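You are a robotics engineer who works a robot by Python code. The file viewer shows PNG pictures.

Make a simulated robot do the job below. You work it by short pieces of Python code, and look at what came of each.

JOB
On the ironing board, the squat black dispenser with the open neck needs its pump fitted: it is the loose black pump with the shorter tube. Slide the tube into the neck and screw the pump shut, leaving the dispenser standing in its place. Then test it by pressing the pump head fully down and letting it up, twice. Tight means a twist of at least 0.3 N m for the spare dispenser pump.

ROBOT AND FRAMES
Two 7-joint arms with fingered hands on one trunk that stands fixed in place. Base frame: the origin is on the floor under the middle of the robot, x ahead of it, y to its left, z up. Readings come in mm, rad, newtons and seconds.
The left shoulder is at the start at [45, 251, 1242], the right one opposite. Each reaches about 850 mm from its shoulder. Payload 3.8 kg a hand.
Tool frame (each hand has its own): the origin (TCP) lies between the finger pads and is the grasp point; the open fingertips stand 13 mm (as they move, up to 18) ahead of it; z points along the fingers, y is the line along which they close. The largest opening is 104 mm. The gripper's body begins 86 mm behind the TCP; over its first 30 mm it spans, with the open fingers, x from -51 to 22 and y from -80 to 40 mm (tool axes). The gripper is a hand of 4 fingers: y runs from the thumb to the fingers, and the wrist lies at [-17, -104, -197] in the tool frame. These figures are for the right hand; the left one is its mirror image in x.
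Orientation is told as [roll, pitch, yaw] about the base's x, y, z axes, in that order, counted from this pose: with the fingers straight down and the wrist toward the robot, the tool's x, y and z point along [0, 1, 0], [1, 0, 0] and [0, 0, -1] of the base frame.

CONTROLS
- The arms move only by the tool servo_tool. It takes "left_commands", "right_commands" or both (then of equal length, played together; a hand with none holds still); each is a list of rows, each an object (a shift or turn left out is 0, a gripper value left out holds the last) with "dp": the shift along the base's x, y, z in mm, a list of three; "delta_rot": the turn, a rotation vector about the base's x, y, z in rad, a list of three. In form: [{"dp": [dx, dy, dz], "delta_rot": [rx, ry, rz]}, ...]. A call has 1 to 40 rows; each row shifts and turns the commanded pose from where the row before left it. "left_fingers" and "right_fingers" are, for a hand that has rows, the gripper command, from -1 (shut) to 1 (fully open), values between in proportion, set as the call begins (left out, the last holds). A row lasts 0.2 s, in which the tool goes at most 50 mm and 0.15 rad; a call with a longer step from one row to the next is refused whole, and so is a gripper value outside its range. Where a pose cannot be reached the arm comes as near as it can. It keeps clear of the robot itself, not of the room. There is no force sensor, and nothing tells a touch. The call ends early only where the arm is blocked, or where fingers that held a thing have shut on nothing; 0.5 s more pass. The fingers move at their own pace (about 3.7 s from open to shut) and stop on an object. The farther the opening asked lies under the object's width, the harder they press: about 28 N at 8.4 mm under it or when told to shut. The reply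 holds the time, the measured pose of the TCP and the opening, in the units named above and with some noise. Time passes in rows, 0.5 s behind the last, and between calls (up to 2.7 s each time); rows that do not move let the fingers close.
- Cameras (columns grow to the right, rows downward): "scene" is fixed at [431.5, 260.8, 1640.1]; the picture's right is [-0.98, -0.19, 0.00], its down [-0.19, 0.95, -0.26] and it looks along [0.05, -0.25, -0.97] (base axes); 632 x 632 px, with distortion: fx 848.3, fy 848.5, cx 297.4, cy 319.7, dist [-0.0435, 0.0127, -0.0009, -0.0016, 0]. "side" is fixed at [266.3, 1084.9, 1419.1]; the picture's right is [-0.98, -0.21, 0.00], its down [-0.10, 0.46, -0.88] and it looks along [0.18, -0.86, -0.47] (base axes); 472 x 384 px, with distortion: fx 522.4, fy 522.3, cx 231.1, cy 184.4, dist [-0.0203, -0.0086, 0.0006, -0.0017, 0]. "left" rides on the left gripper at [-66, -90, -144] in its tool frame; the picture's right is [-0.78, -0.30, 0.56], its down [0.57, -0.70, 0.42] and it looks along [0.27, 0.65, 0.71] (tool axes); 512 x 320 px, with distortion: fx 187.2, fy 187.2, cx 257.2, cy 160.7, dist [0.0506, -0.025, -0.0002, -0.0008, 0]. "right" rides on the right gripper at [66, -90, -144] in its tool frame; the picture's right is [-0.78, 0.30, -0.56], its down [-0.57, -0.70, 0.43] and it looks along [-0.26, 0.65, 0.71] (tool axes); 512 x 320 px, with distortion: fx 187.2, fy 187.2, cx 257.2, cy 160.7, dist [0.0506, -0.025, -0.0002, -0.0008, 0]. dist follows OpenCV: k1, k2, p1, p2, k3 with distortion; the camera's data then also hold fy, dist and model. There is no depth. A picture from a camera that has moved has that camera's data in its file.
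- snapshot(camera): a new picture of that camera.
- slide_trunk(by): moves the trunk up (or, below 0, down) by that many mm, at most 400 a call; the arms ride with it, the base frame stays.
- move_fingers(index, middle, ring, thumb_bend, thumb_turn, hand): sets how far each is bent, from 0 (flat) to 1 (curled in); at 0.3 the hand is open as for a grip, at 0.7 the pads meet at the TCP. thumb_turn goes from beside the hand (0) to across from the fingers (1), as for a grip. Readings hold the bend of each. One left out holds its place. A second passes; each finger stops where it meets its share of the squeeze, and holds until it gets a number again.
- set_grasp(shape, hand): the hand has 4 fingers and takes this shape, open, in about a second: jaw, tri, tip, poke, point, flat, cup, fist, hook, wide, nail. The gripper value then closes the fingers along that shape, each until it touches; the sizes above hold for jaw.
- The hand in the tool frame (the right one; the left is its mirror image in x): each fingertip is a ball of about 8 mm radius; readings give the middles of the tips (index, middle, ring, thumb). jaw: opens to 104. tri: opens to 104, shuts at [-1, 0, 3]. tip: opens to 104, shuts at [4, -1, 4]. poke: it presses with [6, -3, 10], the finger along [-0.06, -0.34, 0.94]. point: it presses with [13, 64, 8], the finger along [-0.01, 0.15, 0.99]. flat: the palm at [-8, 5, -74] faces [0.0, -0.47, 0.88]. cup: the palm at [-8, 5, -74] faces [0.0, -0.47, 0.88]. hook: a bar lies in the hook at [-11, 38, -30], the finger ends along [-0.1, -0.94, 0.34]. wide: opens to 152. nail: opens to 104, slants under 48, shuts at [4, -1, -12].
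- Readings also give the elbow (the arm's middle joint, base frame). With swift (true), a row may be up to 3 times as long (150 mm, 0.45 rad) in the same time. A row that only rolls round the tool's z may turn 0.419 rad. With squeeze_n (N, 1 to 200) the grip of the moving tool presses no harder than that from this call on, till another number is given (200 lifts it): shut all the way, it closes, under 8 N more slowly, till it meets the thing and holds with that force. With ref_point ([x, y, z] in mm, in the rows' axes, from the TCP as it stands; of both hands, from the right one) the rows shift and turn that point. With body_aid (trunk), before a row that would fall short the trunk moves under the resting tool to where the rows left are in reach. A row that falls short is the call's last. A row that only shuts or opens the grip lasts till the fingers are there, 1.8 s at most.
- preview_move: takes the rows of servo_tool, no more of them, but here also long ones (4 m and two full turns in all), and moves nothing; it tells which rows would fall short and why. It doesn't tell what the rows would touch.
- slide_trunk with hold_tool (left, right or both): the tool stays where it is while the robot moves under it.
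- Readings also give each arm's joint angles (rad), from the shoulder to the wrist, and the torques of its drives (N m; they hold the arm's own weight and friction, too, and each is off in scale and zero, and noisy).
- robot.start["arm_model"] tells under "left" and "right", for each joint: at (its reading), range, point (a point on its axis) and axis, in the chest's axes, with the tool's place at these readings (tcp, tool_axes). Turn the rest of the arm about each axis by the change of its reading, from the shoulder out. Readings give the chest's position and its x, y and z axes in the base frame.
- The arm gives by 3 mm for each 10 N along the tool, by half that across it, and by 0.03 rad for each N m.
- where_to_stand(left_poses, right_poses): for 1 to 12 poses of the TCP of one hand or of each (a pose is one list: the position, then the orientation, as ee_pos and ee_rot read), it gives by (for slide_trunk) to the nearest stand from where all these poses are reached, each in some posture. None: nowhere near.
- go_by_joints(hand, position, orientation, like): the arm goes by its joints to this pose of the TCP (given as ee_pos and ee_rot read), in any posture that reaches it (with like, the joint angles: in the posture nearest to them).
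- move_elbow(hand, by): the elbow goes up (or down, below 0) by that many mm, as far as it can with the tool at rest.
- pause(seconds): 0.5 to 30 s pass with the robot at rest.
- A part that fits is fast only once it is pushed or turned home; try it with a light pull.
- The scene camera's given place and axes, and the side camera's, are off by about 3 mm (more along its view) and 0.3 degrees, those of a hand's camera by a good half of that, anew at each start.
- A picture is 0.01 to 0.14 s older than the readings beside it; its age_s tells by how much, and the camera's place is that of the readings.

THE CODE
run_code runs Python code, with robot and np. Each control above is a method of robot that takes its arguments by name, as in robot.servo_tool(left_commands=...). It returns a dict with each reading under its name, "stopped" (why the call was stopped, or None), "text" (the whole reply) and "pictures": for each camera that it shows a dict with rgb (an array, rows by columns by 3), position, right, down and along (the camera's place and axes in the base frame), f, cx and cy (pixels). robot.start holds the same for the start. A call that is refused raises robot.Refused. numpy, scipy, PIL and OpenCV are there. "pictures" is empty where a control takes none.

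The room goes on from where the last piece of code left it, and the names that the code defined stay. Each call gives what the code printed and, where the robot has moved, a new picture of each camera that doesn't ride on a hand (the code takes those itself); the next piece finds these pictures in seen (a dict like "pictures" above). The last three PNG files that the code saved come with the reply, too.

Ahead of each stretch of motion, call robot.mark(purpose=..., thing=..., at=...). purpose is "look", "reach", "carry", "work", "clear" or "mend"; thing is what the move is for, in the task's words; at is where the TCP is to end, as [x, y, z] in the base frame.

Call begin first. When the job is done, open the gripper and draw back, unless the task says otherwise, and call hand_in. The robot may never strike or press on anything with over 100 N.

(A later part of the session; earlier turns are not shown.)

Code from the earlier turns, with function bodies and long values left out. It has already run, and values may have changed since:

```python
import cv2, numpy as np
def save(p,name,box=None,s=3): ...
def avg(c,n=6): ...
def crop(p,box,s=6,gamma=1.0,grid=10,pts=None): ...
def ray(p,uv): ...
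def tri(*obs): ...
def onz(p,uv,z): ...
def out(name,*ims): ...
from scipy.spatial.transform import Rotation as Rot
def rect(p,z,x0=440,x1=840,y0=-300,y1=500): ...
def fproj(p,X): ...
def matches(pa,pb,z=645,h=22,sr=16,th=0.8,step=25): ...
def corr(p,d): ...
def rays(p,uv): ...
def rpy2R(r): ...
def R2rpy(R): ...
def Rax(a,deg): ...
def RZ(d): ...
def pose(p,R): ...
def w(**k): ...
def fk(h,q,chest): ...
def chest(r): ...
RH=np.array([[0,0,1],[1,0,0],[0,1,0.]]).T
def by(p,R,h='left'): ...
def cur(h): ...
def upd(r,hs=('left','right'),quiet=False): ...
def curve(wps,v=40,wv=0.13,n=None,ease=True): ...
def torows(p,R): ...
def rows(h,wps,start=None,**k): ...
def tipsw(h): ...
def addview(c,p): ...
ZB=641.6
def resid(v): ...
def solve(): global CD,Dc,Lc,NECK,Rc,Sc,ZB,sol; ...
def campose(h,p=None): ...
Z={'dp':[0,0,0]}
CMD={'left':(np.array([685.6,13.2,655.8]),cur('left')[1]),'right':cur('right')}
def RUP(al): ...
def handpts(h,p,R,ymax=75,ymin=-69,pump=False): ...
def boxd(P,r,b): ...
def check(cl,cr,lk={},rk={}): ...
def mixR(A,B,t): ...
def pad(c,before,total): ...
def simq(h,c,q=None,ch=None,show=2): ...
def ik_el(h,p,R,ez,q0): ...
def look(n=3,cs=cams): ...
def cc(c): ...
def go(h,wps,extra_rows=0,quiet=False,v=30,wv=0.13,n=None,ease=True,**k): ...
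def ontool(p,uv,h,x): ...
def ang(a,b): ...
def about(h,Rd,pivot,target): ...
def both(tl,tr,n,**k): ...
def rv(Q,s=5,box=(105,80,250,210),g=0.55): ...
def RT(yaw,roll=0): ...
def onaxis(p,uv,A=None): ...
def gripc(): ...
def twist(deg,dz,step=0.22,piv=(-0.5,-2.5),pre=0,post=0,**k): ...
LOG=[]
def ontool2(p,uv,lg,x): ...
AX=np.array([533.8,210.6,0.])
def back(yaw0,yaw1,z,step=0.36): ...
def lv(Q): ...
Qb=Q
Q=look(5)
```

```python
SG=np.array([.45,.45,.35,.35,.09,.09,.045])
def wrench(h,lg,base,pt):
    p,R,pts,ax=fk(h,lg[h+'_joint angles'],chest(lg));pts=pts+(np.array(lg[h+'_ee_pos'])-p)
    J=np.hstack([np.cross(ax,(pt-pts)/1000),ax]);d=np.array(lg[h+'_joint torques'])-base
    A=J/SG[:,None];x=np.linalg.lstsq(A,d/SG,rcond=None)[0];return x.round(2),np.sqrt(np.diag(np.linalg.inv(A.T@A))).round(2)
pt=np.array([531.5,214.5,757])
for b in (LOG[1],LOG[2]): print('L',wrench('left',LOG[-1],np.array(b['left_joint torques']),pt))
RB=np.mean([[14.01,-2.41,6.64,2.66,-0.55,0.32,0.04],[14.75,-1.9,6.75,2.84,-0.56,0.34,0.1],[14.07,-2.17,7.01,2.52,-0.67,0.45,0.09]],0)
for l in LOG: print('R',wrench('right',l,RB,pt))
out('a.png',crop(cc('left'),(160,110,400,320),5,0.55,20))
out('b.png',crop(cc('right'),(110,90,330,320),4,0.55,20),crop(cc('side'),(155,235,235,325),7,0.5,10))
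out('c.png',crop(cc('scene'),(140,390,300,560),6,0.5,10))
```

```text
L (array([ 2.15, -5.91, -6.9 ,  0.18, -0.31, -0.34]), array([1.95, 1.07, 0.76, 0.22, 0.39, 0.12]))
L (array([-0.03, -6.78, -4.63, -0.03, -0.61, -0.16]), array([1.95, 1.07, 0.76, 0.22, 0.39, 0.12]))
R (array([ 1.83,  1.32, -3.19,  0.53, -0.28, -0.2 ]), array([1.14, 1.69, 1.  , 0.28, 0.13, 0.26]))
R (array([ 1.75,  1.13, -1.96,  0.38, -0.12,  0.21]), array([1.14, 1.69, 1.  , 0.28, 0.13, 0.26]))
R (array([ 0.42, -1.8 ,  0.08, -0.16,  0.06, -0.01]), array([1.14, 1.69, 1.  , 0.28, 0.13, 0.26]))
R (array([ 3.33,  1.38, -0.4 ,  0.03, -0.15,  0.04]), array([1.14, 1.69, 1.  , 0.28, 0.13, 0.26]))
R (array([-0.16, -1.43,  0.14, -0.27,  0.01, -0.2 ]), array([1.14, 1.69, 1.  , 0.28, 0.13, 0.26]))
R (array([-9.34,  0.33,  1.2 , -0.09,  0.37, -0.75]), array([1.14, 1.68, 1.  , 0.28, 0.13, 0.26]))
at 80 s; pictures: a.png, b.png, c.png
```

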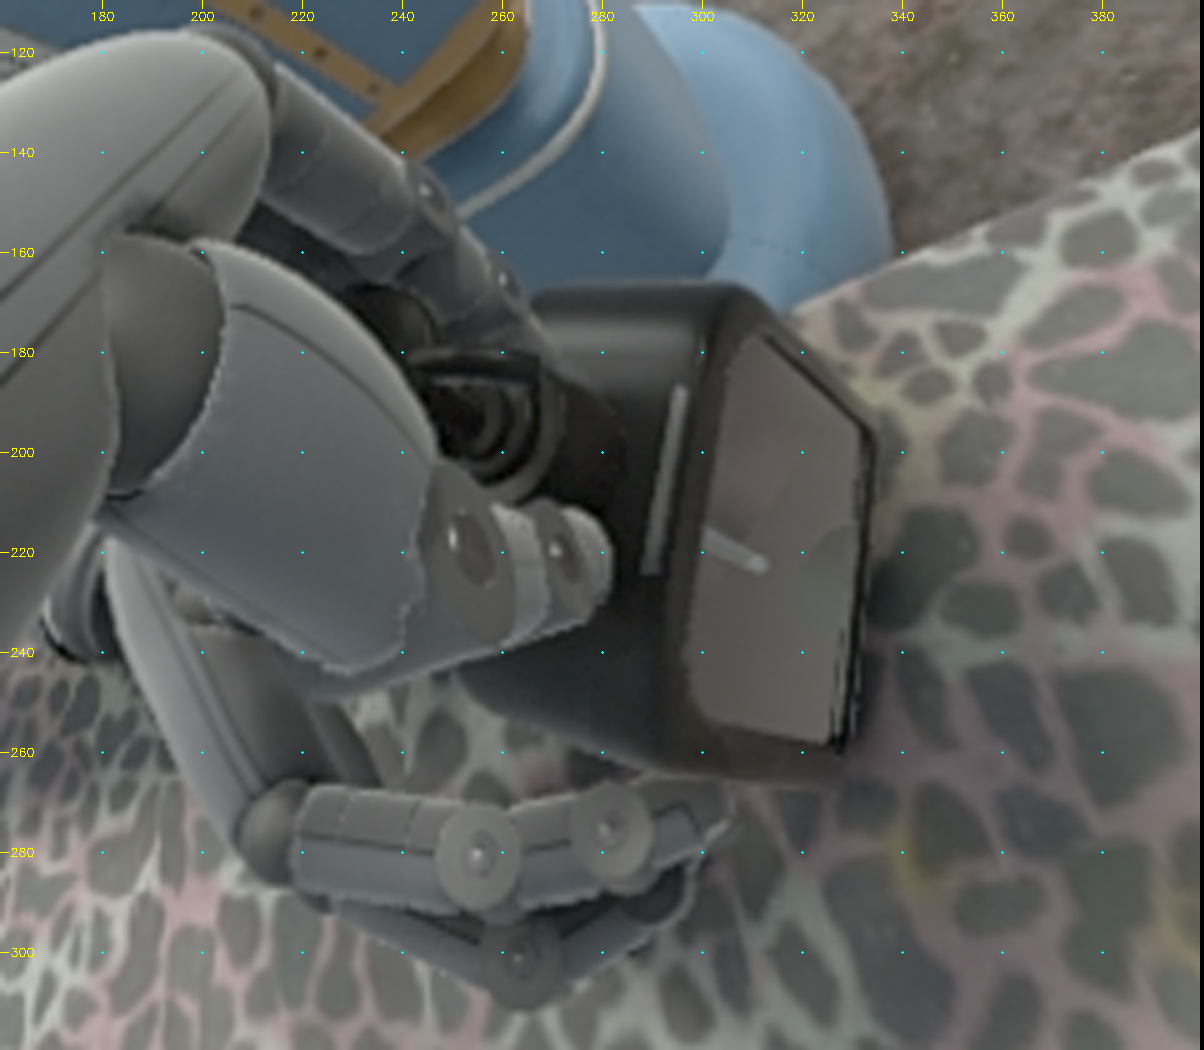

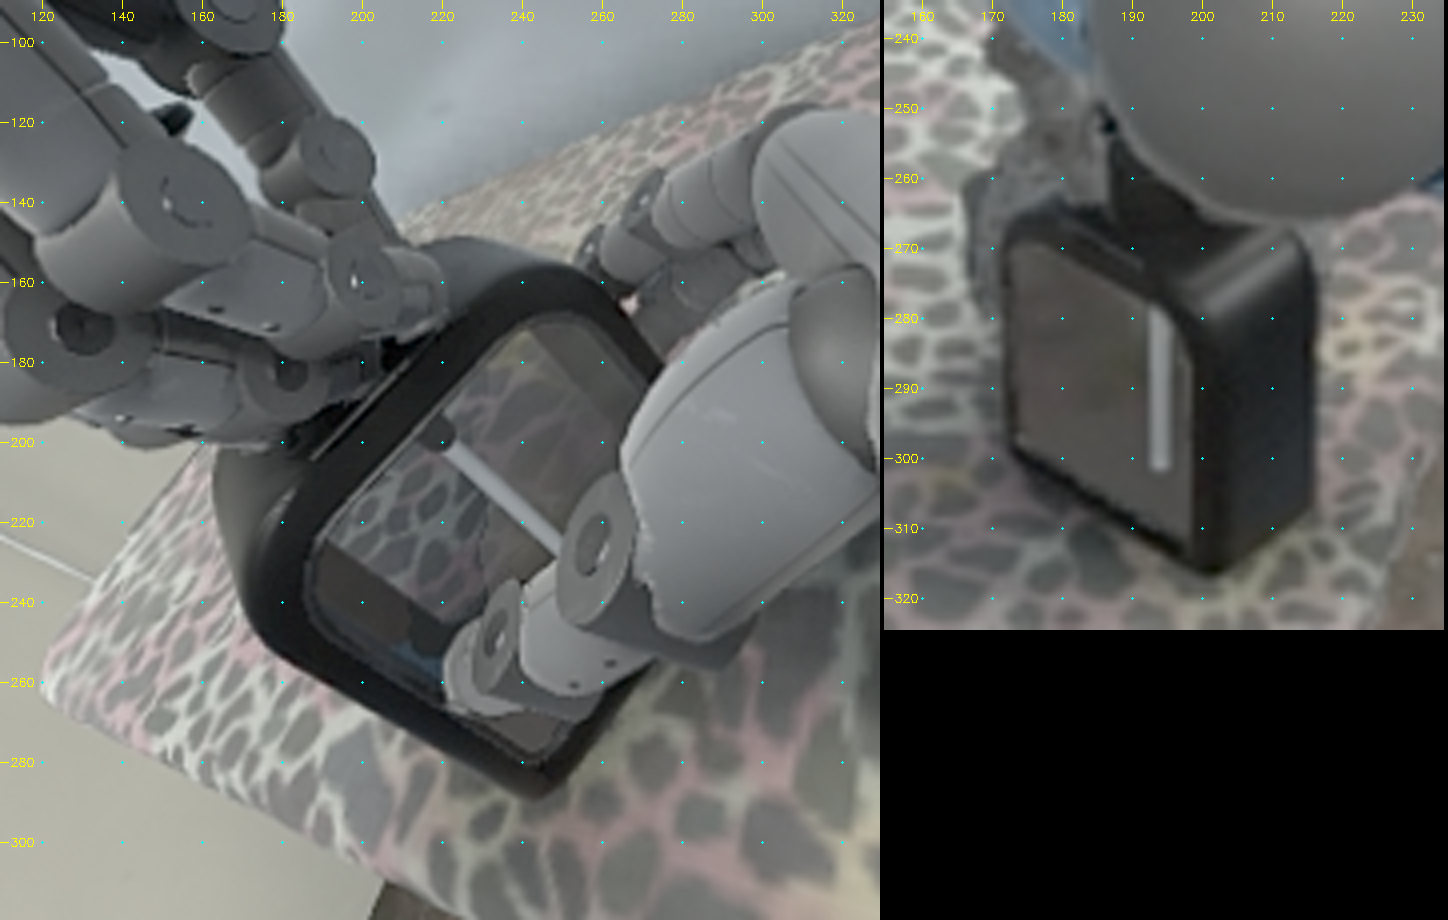

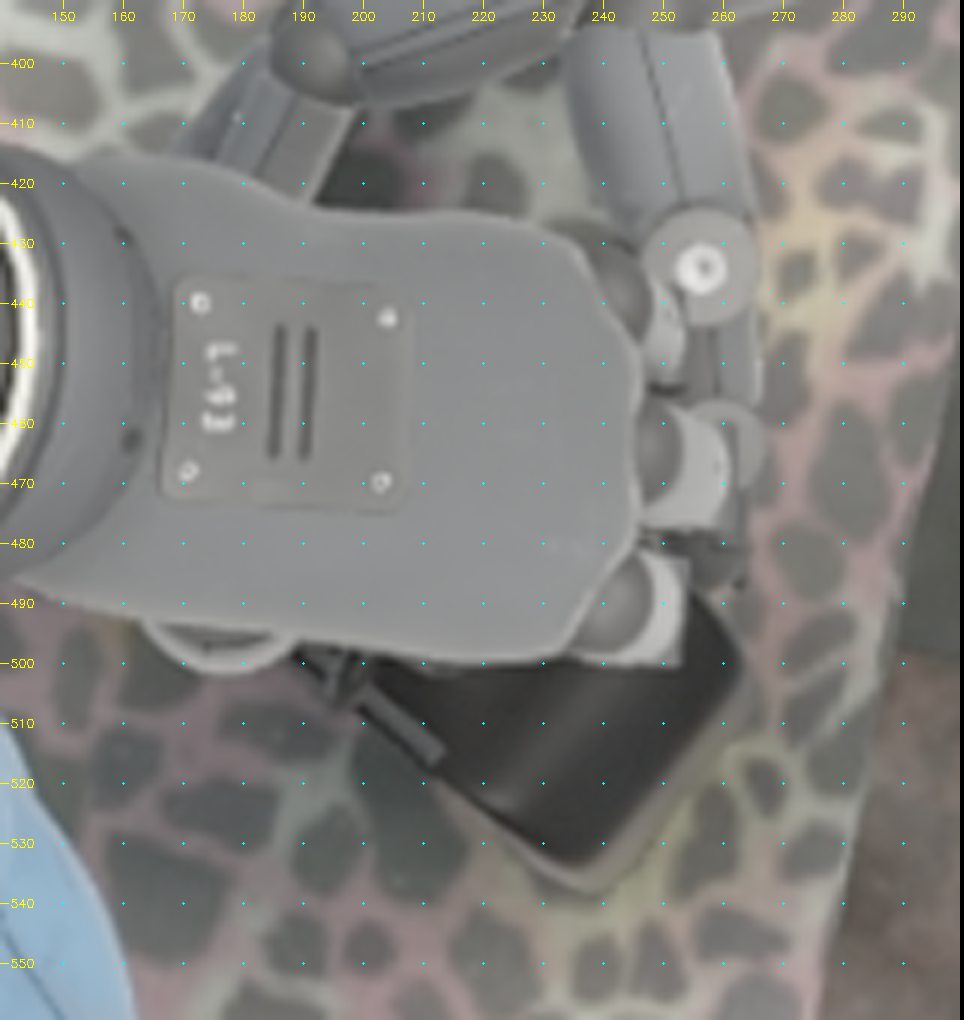

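```python
a,b=onz(cc('scene'),(233,533.5),722),onz(cc('scene'),(262.5,501.5),722);print('end face dir',ang(a,b),(a+b)/2)
print('bar',ang(onz(cc('left'),(289.8,224),742),onz(cc('left'),(295.7,187),742)))
def RHZ(az,pitch=20): return RZ(az-90)@Rax([1,0,0],-pitch)@RH
BC=np.array([534.5,212,0.])
def dirv(az): return np.array([np.cos(np.radians(az)),np.sin(np.radians(az)),0])
def h3path(az,start):
    Rf=RHZ(az);T=BC-dirv(0)*14+[0,0,691]
    return curve([start,([535,150,712],RHZ(85)),([478,140,716],RHZ(55)),(T-Rf[:,2]*62,RHZ(az+8)),(T,Rf)],v=28),T,Rf
for az in [0,8,15,25]:
    c,T,Rf=h3path(az,cur('right'))
    print(az,len(c[0]),robot.preview_move(right_commands=torows(*c))['text']);simq('right',c,show=6)
```

```text
end face dir 58.6 [492.524 239.258 722.   ]
bar -26.5
0 17 right hand would fall short: row 6, 7, 8, 9, 10, 11, 12, 13 (row 6: the arm would meet the robot's body; short by 14.0 mm and 0.122 rad; no clear posture reaches the last pose from here; with body_aid the robot looks for a place from which the rows are in reach)
right fingertips at the last pose, as now bent (base frame): [[525.0, 176.0, 699.0], [513.0, 179.0, 680.0], [505.0, 181.0, 659.0], [516.0, 268.0, 688.0]]
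0 [ 1.45  0.24 -1.54  1.9  -0.08 -0.75  2.55] el [ 447. -299.  733.] wr [452.   0. 740.] err 0.0
6 [ 1.24  0.03 -1.6   2.21 -0.45 -1.78  2.59] el [ 407. -232.  675.] wr [296.  29. 767.] err 0.0
12 [ 0.72 -0.4  -1.46  1.39 -1.21 -2.01  2.54] el [262. -99. 626.] wr [282. 197. 669.] err 0.427
16 [ 0.82 -0.4  -1.24  1.   -1.23 -2.01  2.75] el [ 293. -100.  637.] wr [396. 177. 589.] err 0.773
8 16 right hand would fall short: row 6, 7, 8, 9, 10, 11, 12 (row 6: the arm would meet the robot's body; short by 13.0 mm and 0.122 rad; no clear posture reaches the last pose from here; it does with the tool turned by [0.175, 0.035, 0.489] rad about the base axes; with body_aid the robot looks for a place from which the rows are in reach)
right fingertips at the last pose, as now bent (base frame): [[530.0, 178.0, 699.0], [519.0, 180.0, 679.0], [510.0, 181.0, 659.0], [509.0, 268.0, 687.0]]
0 [ 1.45  0.24 -1.54  1.9  -0.08 -0.75  2.55] el [ 447. -299.  733.] wr [452.   0. 740.] err 0.0
6 [ 1.24  0.04 -1.6   2.21 -0.45 -1.77  2.59] el [ 408. -234.  676.] wr [297.  28. 767.] err 0.0
12 [ 0.73 -0.4  -1.46  1.41 -1.2  -2.01  2.54] el [263. -99. 626.] wr [280. 196. 675.] err 0.397
15 [ 0.85 -0.4  -1.33  1.12 -1.12 -2.01  2.72] el [298. -99. 640.] wr [373. 190. 622.] err 0.618
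15 15 right hand would fall short: row 6, 7, 8, 9, 10, 11 (row 6: the arm would meet the robot's body; short by 13.0 mm and 0.122 rad; no clear posture reaches the last pose from here; it does with the tool turned by [0.175, 0.052, 0.489] rad about the base axes; with body_aid the robot looks for a place from which the rows are in reach)
right fingertips at the last pose, as now bent (base frame): [[535.0, 180.0, 699.0], [523.0, 180.0, 680.0], [515.0, 180.0, 659.0], [503.0, 267.0, 688.0]]
0 [ 1.45  0.24 -1.54  1.9  -0.08 -0.75  2.55] el [ 447. -299.  733.] wr [452.   0. 740.] err 0.0
6 [ 1.24  0.04 -1.6   2.21 -0.45 -1.78  2.59] el [ 408. -234.  676.] wr [297.  29. 767.] err 0.0
12 [ 0.79 -0.4  -1.47  1.43 -1.12 -2.01  2.56] el [278. -99. 631.] wr [288. 195. 688.] err 0.338
14 [ 0.9  -0.4  -1.4   1.22 -1.01 -2.01  2.7 ] el [308. -99. 646.] wr [356. 196. 654.] err 0.477
25 14 right hand would fall short: row 6, 7, 8, 9, 10 (row 6: the arm would meet the robot's body; short by 11.0 mm and 0.087 rad; no clear posture reaches the last pose from here; it does with the tool turned by [0.087, 0.035, 0.244] rad about the base axes; with body_aid the robot looks for a place from which the rows are in reach)
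right fingertips at the last pose, as now bent (base frame): [[541.0, 184.0, 699.0], [529.0, 183.0, 680.0], [521.0, 181.0, 659.0], [494.0, 264.0, 688.0]]
0 [ 1.45  0.24 -1.54  1.9  -0.08 -0.75  2.55] el [ 447. -299.  733.] wr [452.   0. 740.] err 0.0
6 [ 1.25  0.05 -1.6   2.21 -0.43 -1.74  2.59] el [ 410. -240.  677.] wr [302.  24. 767.] err 0.0
12 [ 0.95 -0.4  -1.49  1.46 -0.89 -1.98  2.63] el [317. -99. 651.] wr [308. 194. 712.] err 0.203
13 [ 0.97 -0.4  -1.47  1.38 -0.86 -1.97  2.68] el [324. -99. 655.] wr [330. 197. 699.] err 0.253
at 80 s; pictures: scene, side
```

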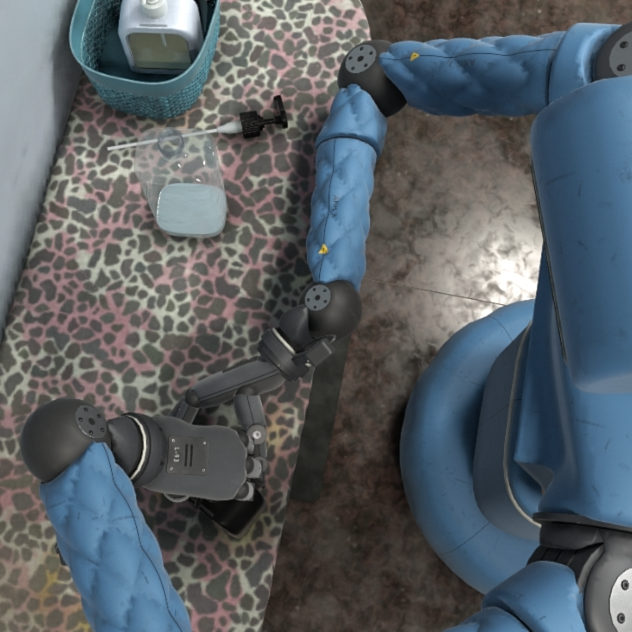

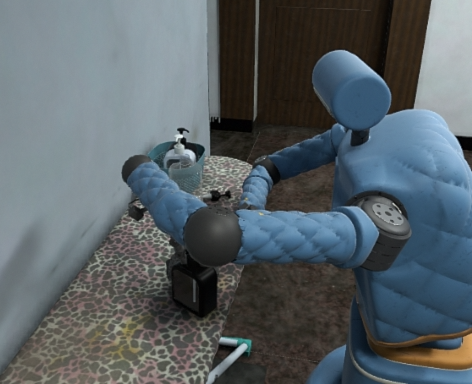

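```python
def TH(az,d=13,z=693): return BC-dirv(az)*d+[0,0,z]
for az in [42,48,55]:
    c=curve([cur('right'),(TH(92),RHZ(92,18)),(TH(70),RHZ(70,18)),(TH(az),RHZ(az,18))])
    print(az,robot.preview_move(right_commands=torows(*c))['text']);simq('right',c,show=99)
robot.mark(purpose='mend',thing='grip on the squat black dispenser',at=list(TH(50)))
CMD['right']=cur('right')
Qs=Q
dpr=TH(93)-CMD['right'][0];print(dpr)
r=upd(robot.servo_tool(right_commands=[Z],left_commands=[{'dp':[0,0,1.5]}],right_fingers=1))
CMD['left']=(CMD['left'][0]+[0,0,1.5],CMD['left'][1])
Q=look()
out('a.png',crop(cc('left'),(160,110,400,320),3,0.55,20),crop(cc('right'),(110,90,330,320),3,0.55,20))
```

```text
42 every row is in reach
right fingertips at the last pose, as now bent (base frame): [[554.0, 184.0, 701.0], [543.0, 180.0, 681.0], [536.0, 176.0, 661.0], [485.0, 248.0, 690.0]]
0 [ 1.45  0.24 -1.54  1.9  -0.08 -0.75  2.55] el [ 447. -299.  733.] wr [452.   0. 740.] err 0.0
9 [ 1.12 -0.28 -1.56  1.69 -0.64 -1.83  2.69] el [ 367. -133.  667.] wr [312. 152. 738.] err 0.0
48 every row is in reach
right fingertips at the last pose, as now bent (base frame): [[557.0, 187.0, 701.0], [547.0, 181.0, 681.0], [541.0, 177.0, 661.0], [482.0, 243.0, 690.0]]
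0 [ 1.45  0.24 -1.54  1.9  -0.08 -0.75  2.55] el [ 447. -299.  733.] wr [452.   0. 740.] err 0.0
8 [ 1.15 -0.21 -1.56  1.77 -0.59 -1.74  2.67] el [ 378. -155.  666.] wr [320. 129. 738.] err 0.0
55 every row is in reach
right fingertips at the last pose, as now bent (base frame): [[560.0, 190.0, 701.0], [551.0, 184.0, 681.0], [545.0, 179.0, 661.0], [480.0, 237.0, 690.0]]
0 [ 1.45  0.24 -1.54  1.9  -0.08 -0.75  2.55] el [ 447. -299.  733.] wr [452.   0. 740.] err 0.0
7 [ 1.17 -0.13 -1.55  1.85 -0.52 -1.63  2.65] el [ 389. -181.  667.] wr [331. 104. 738.] err 0.0
[-11.92    1.418  -4.2  ]
t 80.6 stopped None
left [531.2, 211.4, 761.3] [0.003, -0.003, -2.96] w 14.8 q [-0.812, 2.464, 1.283, 1.634, 2.41, -1.782, -2.016] 
   tq [14.38, 3.14, 8.34, -0.96, 0.5, 0.61, -0.48] el [427.9, 428.5, 976.6] 
   tips [[-7.8, 17.8, 4.7], [11.1, 12.1, 5.2], [30.0, 5.7, 0.6], [-0.2, -23.9, 2.9]] [0.62, 0.66, 0.7, 0.6, 1.0]
right [543.8, 197.8, 696.5] [1.257, -0.016, 0.057] w 84.5 q [1.452, 0.237, -1.539, 1.925, -0.08, -0.77, 2.546] 
   tq [15.14, -4.89, 5.65, 5.06, -0.48, 1.11, -0.04] el [443.0, -294.7, 729.7] 
   tips [[10.9, 46.5, 6.1], [-10.9, 40.5, 1.9], [-33.2, 36.8, 0.3], [-2.2, -55.5, 1.3]] [0.39, 0.46, 0.47, 0.35, 0.99]
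at 81 s; pictures: scene, side, a.png
```

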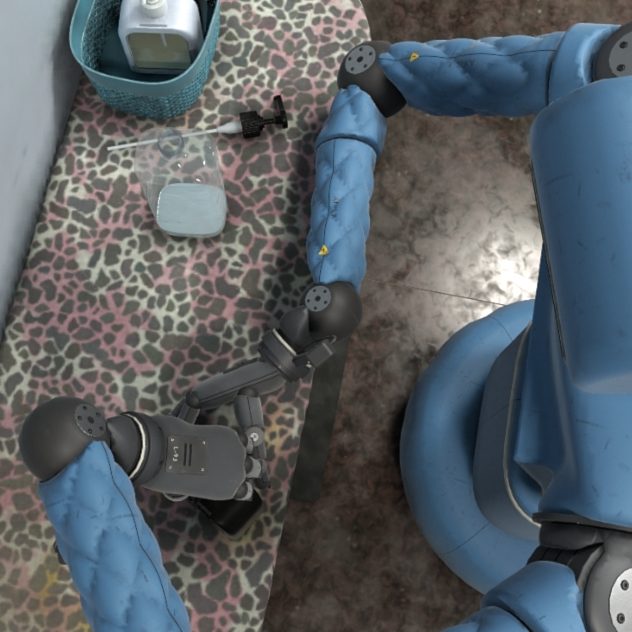

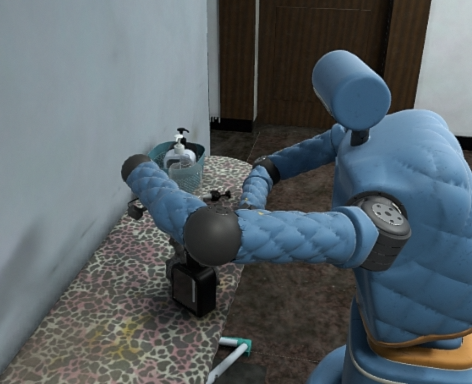

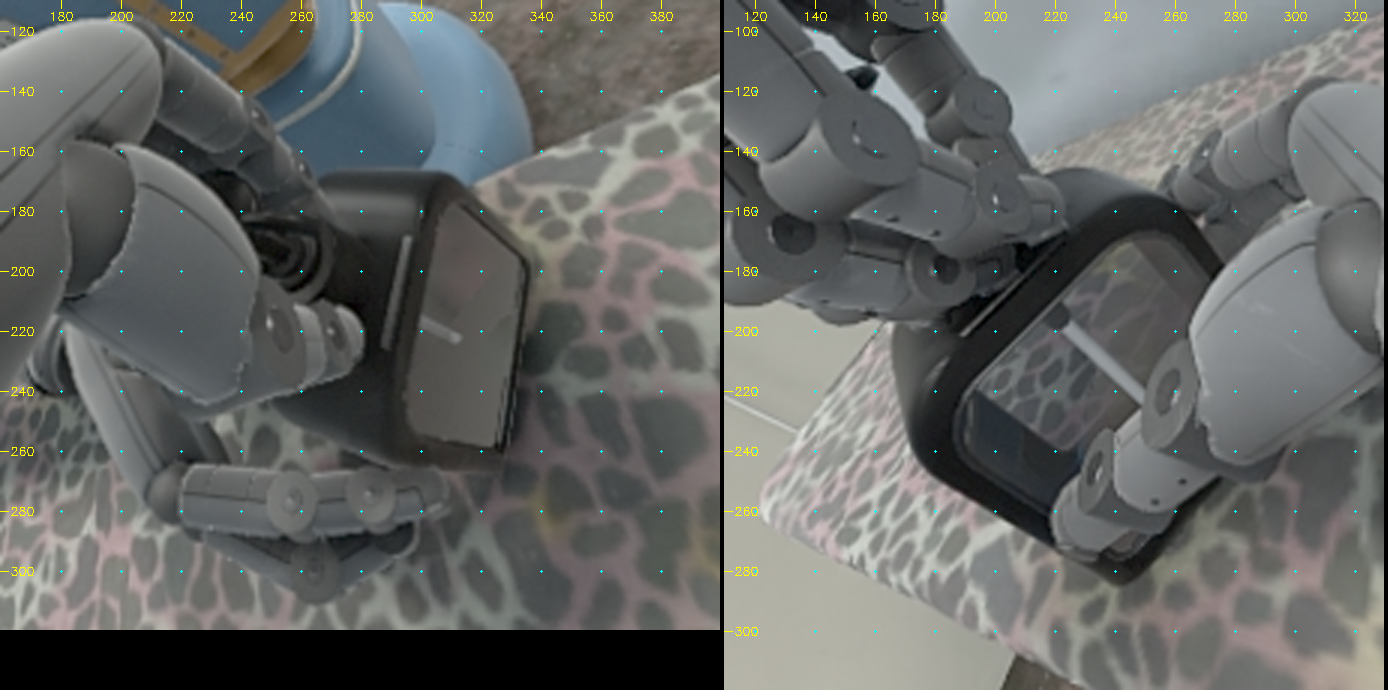

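```python
r=upd(robot.servo_tool(right_commands=[Z,{'dp':[-6,-1,-3]}],right_fingers=1))
print(TH(93)-cur('right')[0])
print(wrench('left',r,np.array(LOG[1]['left_joint torques']),pt))
Q=look()
out('a.png',crop(cc('left'),(160,110,400,320),3,0.55,20),crop(cc('right'),(110,90,330,320),3,0.55,20))
out('b.png',lv(Qs),lv(Q))
```

```text
t 82.2 stopped None
left [530.3, 210.9, 760.0] [0.006, 0.003, -2.963] w 16.0 q [-0.812, 2.466, 1.283, 1.639, 2.405, -1.775, -2.016] 
   tq [15.21, 1.33, 8.05, -1.2, 0.66, -0.27, -0.05] el [423.7, 431.3, 977.7] 
   tips [[-8.1, 14.6, 3.7], [11.0, 10.9, 5.0], [30.0, 5.7, 0.6], [1.0, -25.9, 2.8]] [0.64, 0.67, 0.7, 0.6, 1.0]
right [536.5, 200.0, 695.2] [1.257, -0.017, 0.069] w 151.5 q [1.44, 0.239, -1.543, 1.939, -0.089, -0.771, 2.541] 
   tq [14.67, -2.98, 6.91, 3.23, -0.68, 0.36, -0.02] el [443.8, -296.6, 731.2] 
   tips [[14.9, 81.9, -14.0], [-11.1, 83.8, -12.9], [-36.6, 83.5, -18.6], [0.2, -83.7, -14.4]] [0.14, 0.16, 0.12, 0.0, 0.96]
[-1.32  -0.982 -2.2  ]
(array([ 0.33,  0.79, -0.29, -0.12, -0.11,  0.08]), array([1.95, 1.07, 0.76, 0.22, 0.39, 0.12]))
at 82 s; pictures: scene, side, a.png, b.png
```

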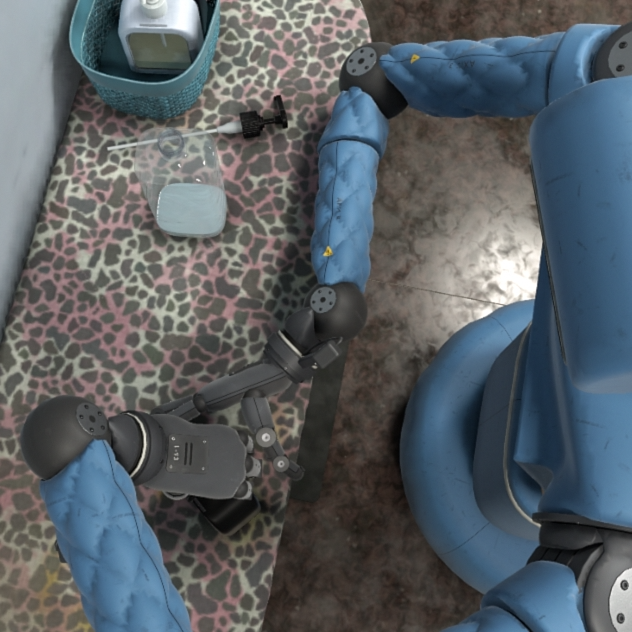

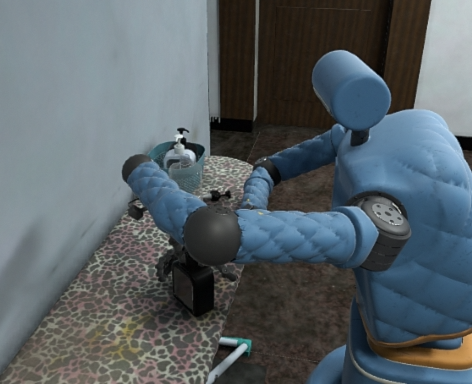

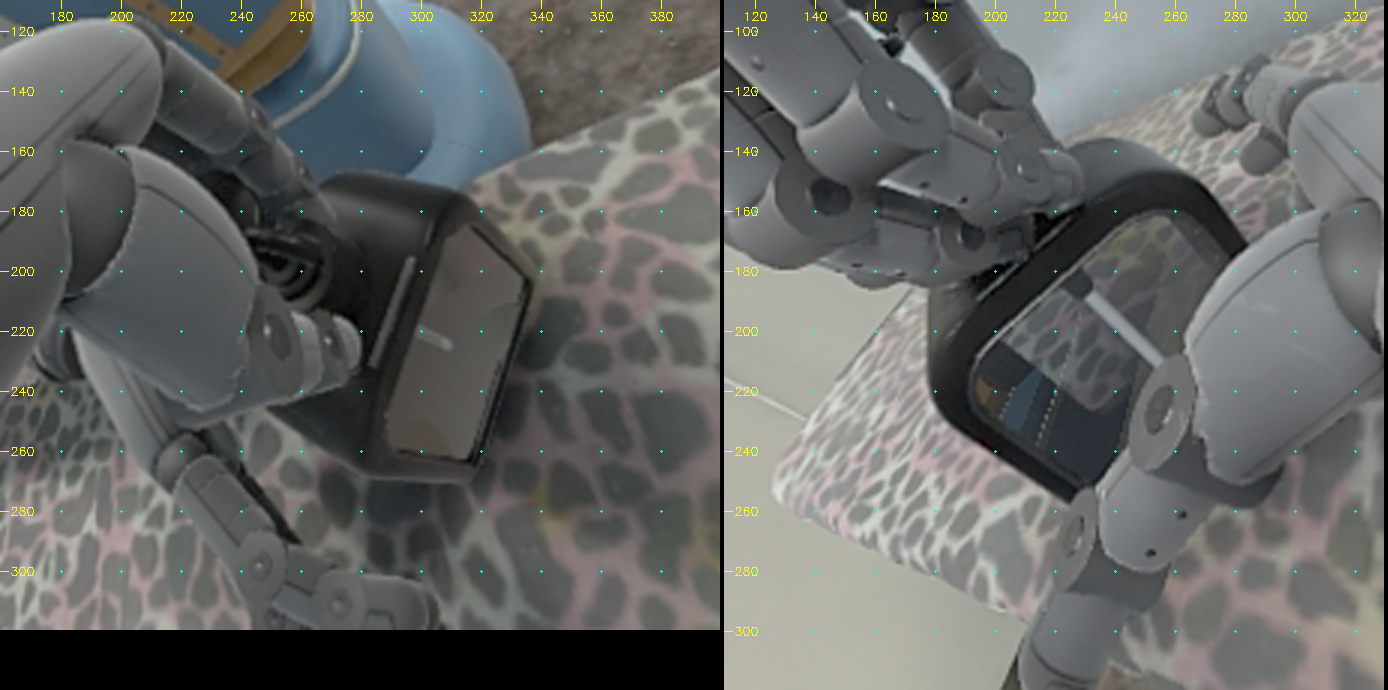

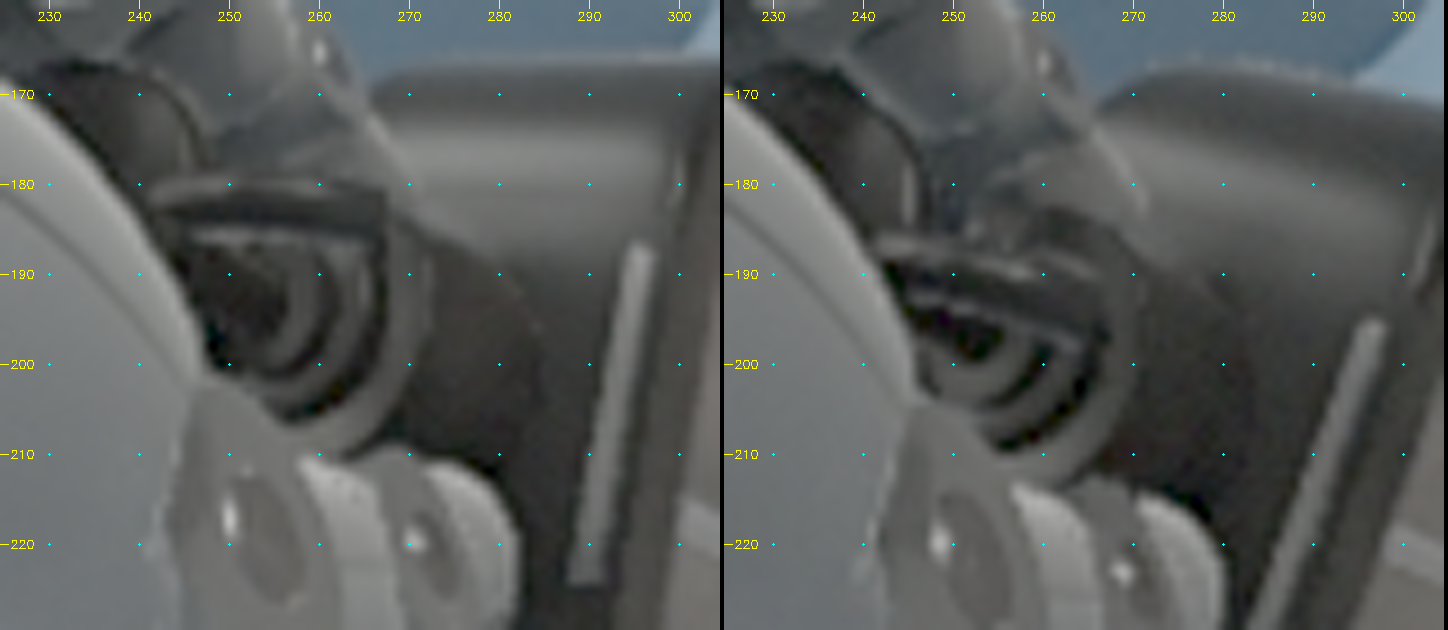

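```python
print('bar',ang(onz(cc('left'),(284.5,231.5),742),onz(cc('left'),(296.8,195.3),742)),gripc())
Qfree=Q
gc=gripc();BC=np.array([gc[2][0],gc[2][1],0]);
CMD['right']=cur('right')
n=11;wt=np.r_[0.5,np.ones(n-2),0.5];t=np.r_[0,np.cumsum(wt)]/wt.sum()
p,R=CMD['left'];pv=p+R@np.r_[gc[0],0]
cl=(np.array([pv+RZ(84*s)@(p-pv)+[0,0,min(1,s*20)] for s in t]),Rot.from_matrix([RZ(84*s)@R for s in t]))
cr=curve([CMD['right'],(TH(72),RHZ(72,18)),(TH(50),RHZ(50,18))],n=n)
robot.mark(purpose='mend',thing='grip on the squat black dispenser',at=list(TH(50)))
r=upd(robot.servo_tool(left_commands=torows(*cl),right_commands=torows(*cr)))
CMD['left']=(cl[0][-1],cl[1][-1].as_matrix());CMD['right']=(cr[0][-1],cr[1][-1].as_matrix())
Q=look(5);print(gripc())
out('a.png',crop(cc('left'),(200,110,400,320),4,0.55,10),crop(cc('right'),(130,80,310,320),4,0.55,10))
out('b.png',lv(Qfree),lv(Q))
out('c.png',crop(cc('scene'),(140,400,320,560),5,0.5,10),crop(cc('side'),(155,235,235,325),7,0.5,10))
```

```text
bar -37.7 (array([-2.049, -5.313]), np.float64(20.811812364058436), array([535.164, 213.86 , 760.004]))
t 84.9 stopped None
left [537.8, 209.2, 761.2] [0.001, 0.004, -1.497] w 15.0 q [-0.586, 2.077, 1.086, 2.011, 2.255, -0.983, -0.782] 
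   tq [11.49, 3.79, 8.9, -1.38, 0.56, 0.58, -0.11] el [330.5, 519.2, 981.2] 
   tips [[-8.6, 15.2, 4.4], [11.0, 10.9, 5.0], [30.0, 5.7, 0.6], [0.9, -24.9, 2.6]] [0.63, 0.67, 0.7, 0.6, 1.0]
right [524.9, 205.1, 692.2] [1.256, -0.007, -0.699] w 151.5 q [1.143, -0.194, -1.555, 1.798, -0.59, -1.719, 2.646] 
   tq [10.44, -6.7, 4.7, 4.25, -0.89, 0.31, -0.08] el [376.0, -157.1, 664.6] 
   tips [[14.9, 81.9, -14.0], [-11.1, 83.8, -12.9], [-36.6, 83.5, -18.6], [0.2, -83.7, -14.4]] [0.14, 0.16, 0.12, 0.0, 0.96]
(array([-2.665, -4.569]), np.float64(20.64090229125115), array([534.805, 213.56 , 761.216]))
at 85 s; pictures: scene, side, a.png, b.png, c.png
```

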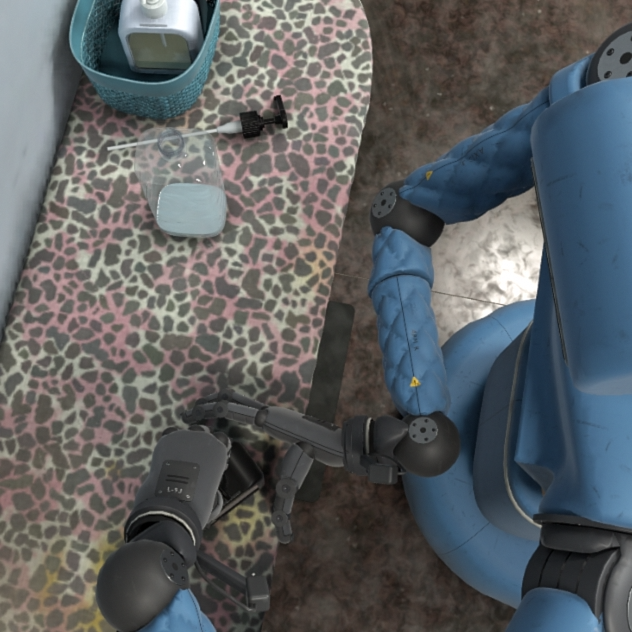

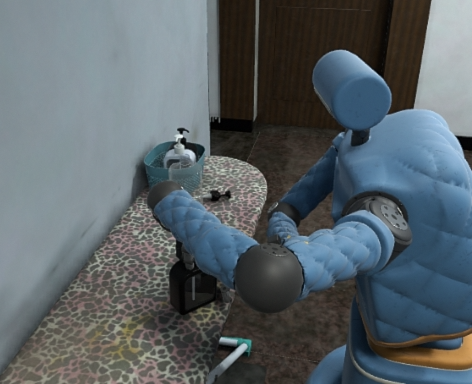

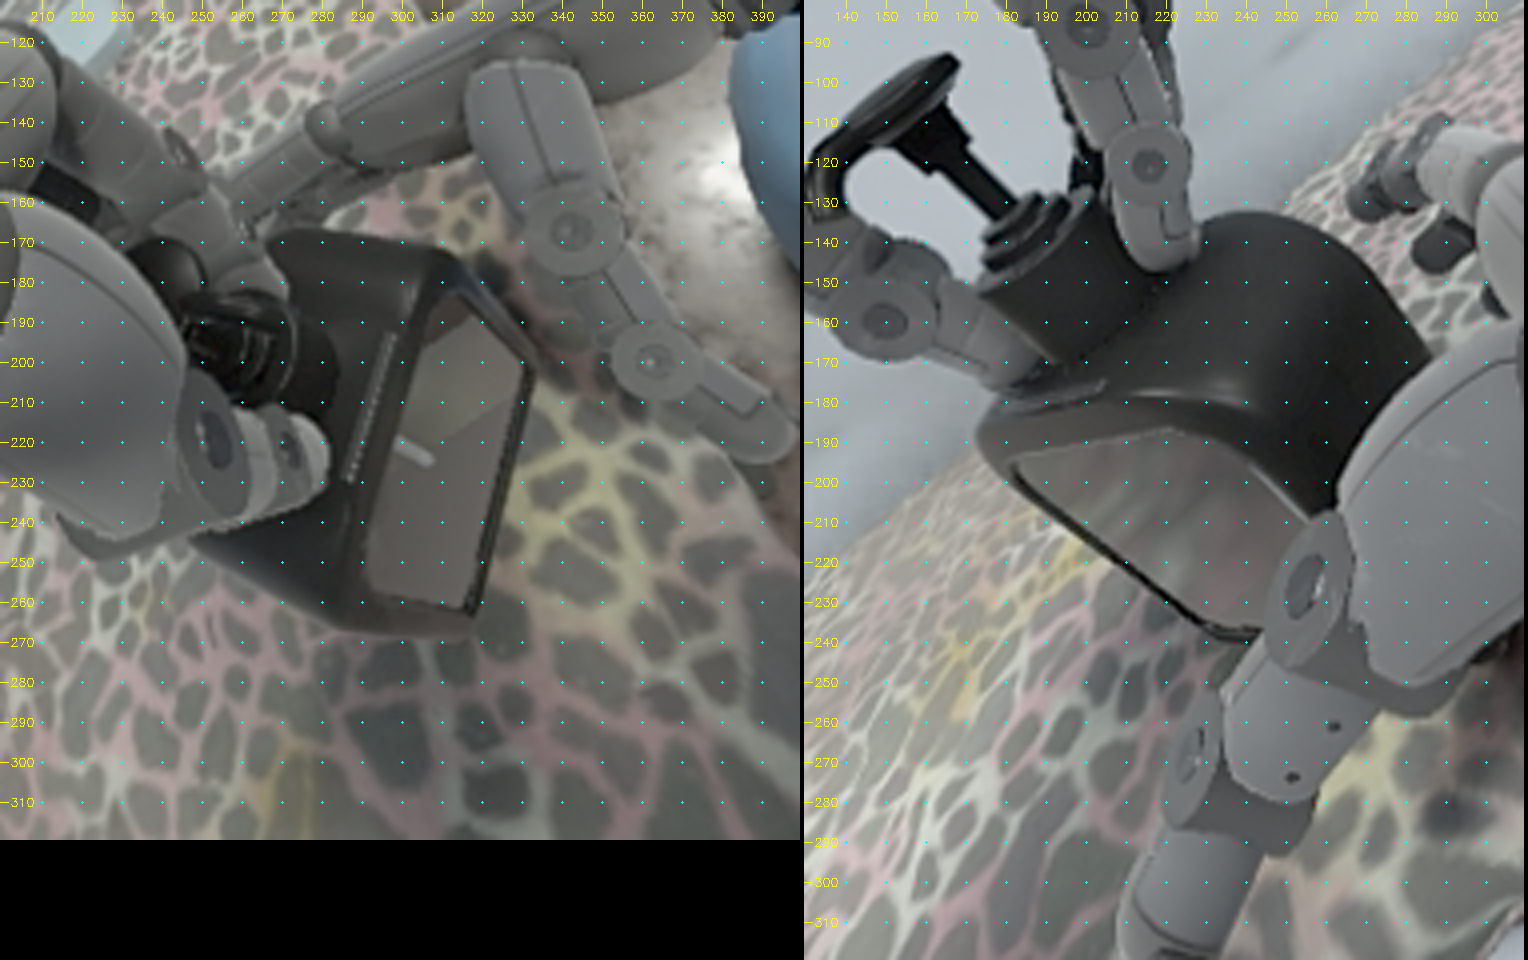

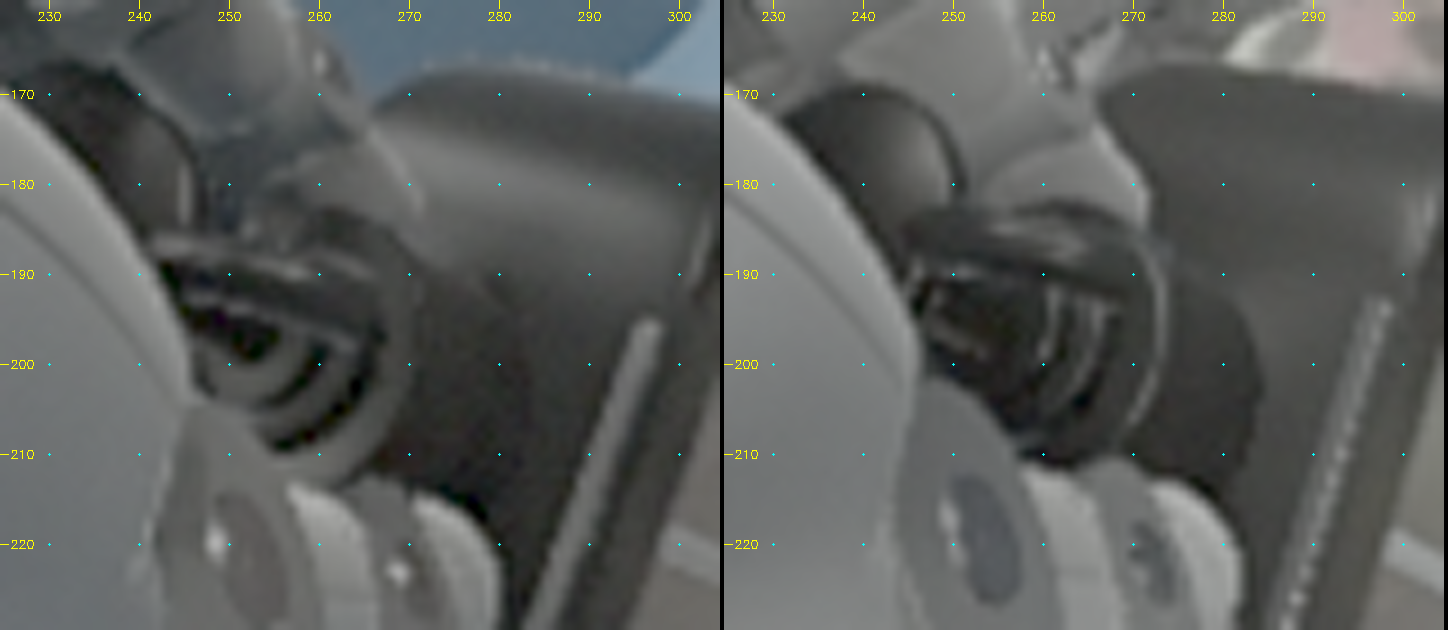

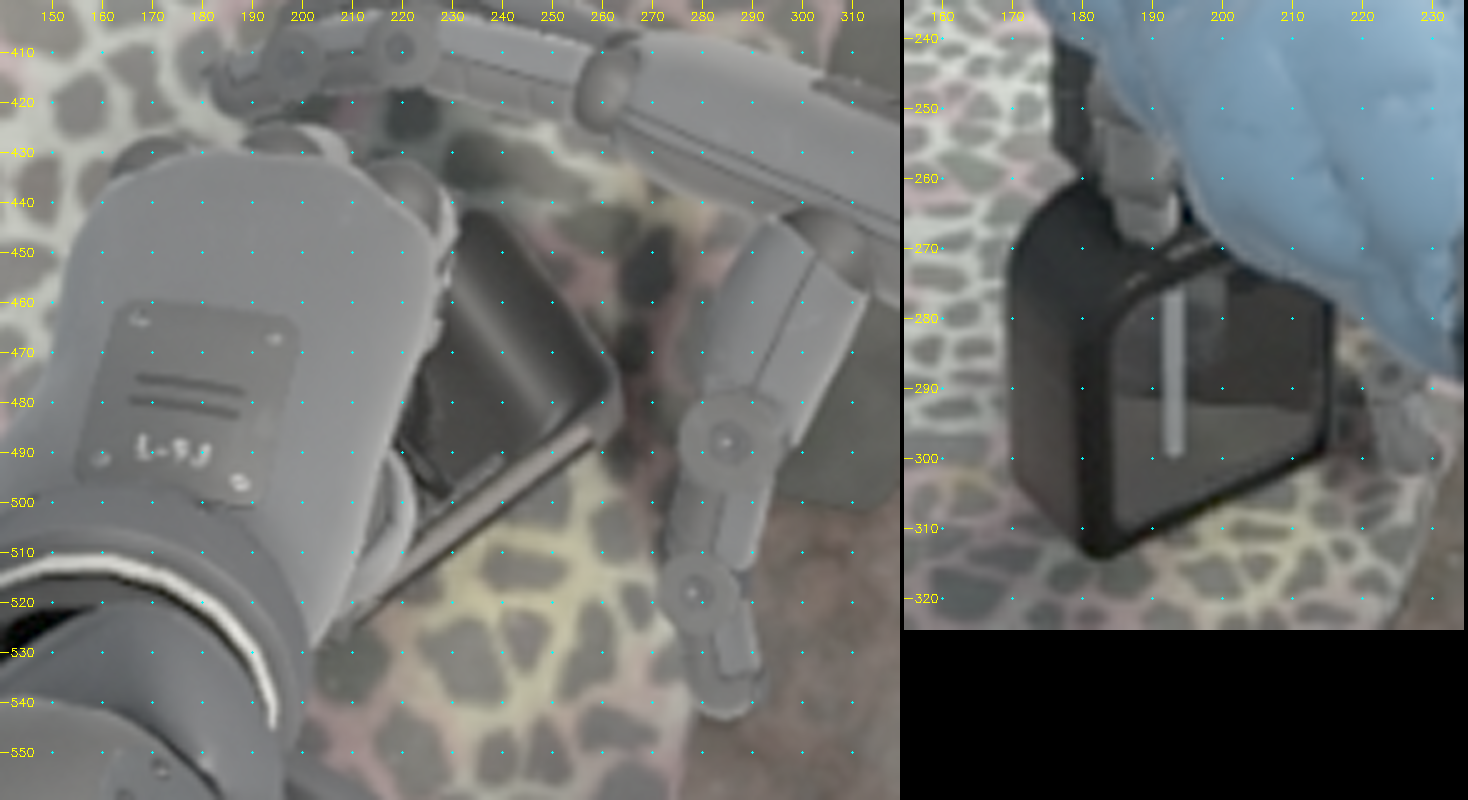

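```python
a,b=onz(cc('scene'),(237,441.5),722),onz(cc('scene'),(261.5,475),722)
t,R=cur('right');print((a-t)@R,(b-t)@R,ang(onz(cc('scene'),(208,527),640),onz(cc('scene'),(258,490),640)))
print('bottom',onz(cc('side'),(183,314.7),ZB),onz(cc('side'),(215,299.5),ZB),onz(cc('side'),(170.5,303),ZB))
robot.mark(purpose='reach',thing='squat black dispenser (to steady it)',at=list(t))
upd(robot.set_grasp(shape='jaw',hand='right'),['right'])
upd(robot.servo_tool(right_commands=[Z,Z,Z],right_fingers=-1,squeeze_n=28))
Qb=Q;Q=look(4);print(gripc())
out('a.png',crop(cc('left'),(200,110,400,320),4,0.55,10),crop(cc('right'),(110,70,310,300),4,0.55,10))
out('c.png',crop(cc('scene'),(140,400,320,560),5,0.5,10),crop(cc('side'),(155,235,235,325),7,0.5,10))
```

```text
[ 17.362  24.623 -42.372] [ 18.081 -20.38  -41.183] 47.8
bottom [547.062 256.701 637.201] [490.748 193.571 637.201] [585.395 225.891 637.201]
t 85.8 stopped None
right [524.8, 205.6, 692.4] [1.257, -0.007, -0.699] w 103.1 q [1.143, -0.195, -1.555, 1.798, -0.59, -1.717, 2.646] 
   tq [9.85, -6.01, 4.8, 4.56, -0.92, 0.37, 0.04] el [376.2, -162.8, 664.1] 
   tips [[11.1, 58.3, 2.8], [-11.4, 62.3, 3.4], [-34.9, 65.2, -1.4], [-0.1, -60.8, 1.0]] [0.3, 0.29, 0.26, 0.28, 0.97]
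t 88.7 stopped None
left [537.7, 209.4, 761.3] [0.0, 0.003, -1.501] w 15.4 q [-0.586, 2.077, 1.086, 2.011, 2.255, -0.984, -0.784] 
   tq [11.66, 3.95, 8.56, -1.35, 0.57, 0.76, -0.08] el [330.5, 519.2, 981.2] 
   tips [[-7.8, 15.2, 3.6], [11.0, 10.9, 5.0], [30.0, 5.7, 0.6], [0.9, -24.9, 2.6]] [0.64, 0.67, 0.7, 0.6, 1.0]
right [524.8, 205.5, 692.3] [1.255, -0.007, -0.699] w 42.6 q [1.143, -0.194, -1.555, 1.798, -0.59, -1.717, 2.646] 
   tq [10.22, -6.29, 4.97, 4.8, -0.87, 0.42, 0.08] el [376.2, -162.8, 664.1] 
   tips [[9.6, 31.2, 4.7], [-11.4, 30.6, 3.9], [-31.8, 30.0, 0.9], [-0.3, -31.8, 3.1]] [0.51, 0.52, 0.53, 0.6, 1.0]
(array([-2.444, -4.632]), np.float64(20.542253235363937), array([534.939, 213.85 , 761.314]))
at 89 s; pictures: scene, side, a.png, c.png
```

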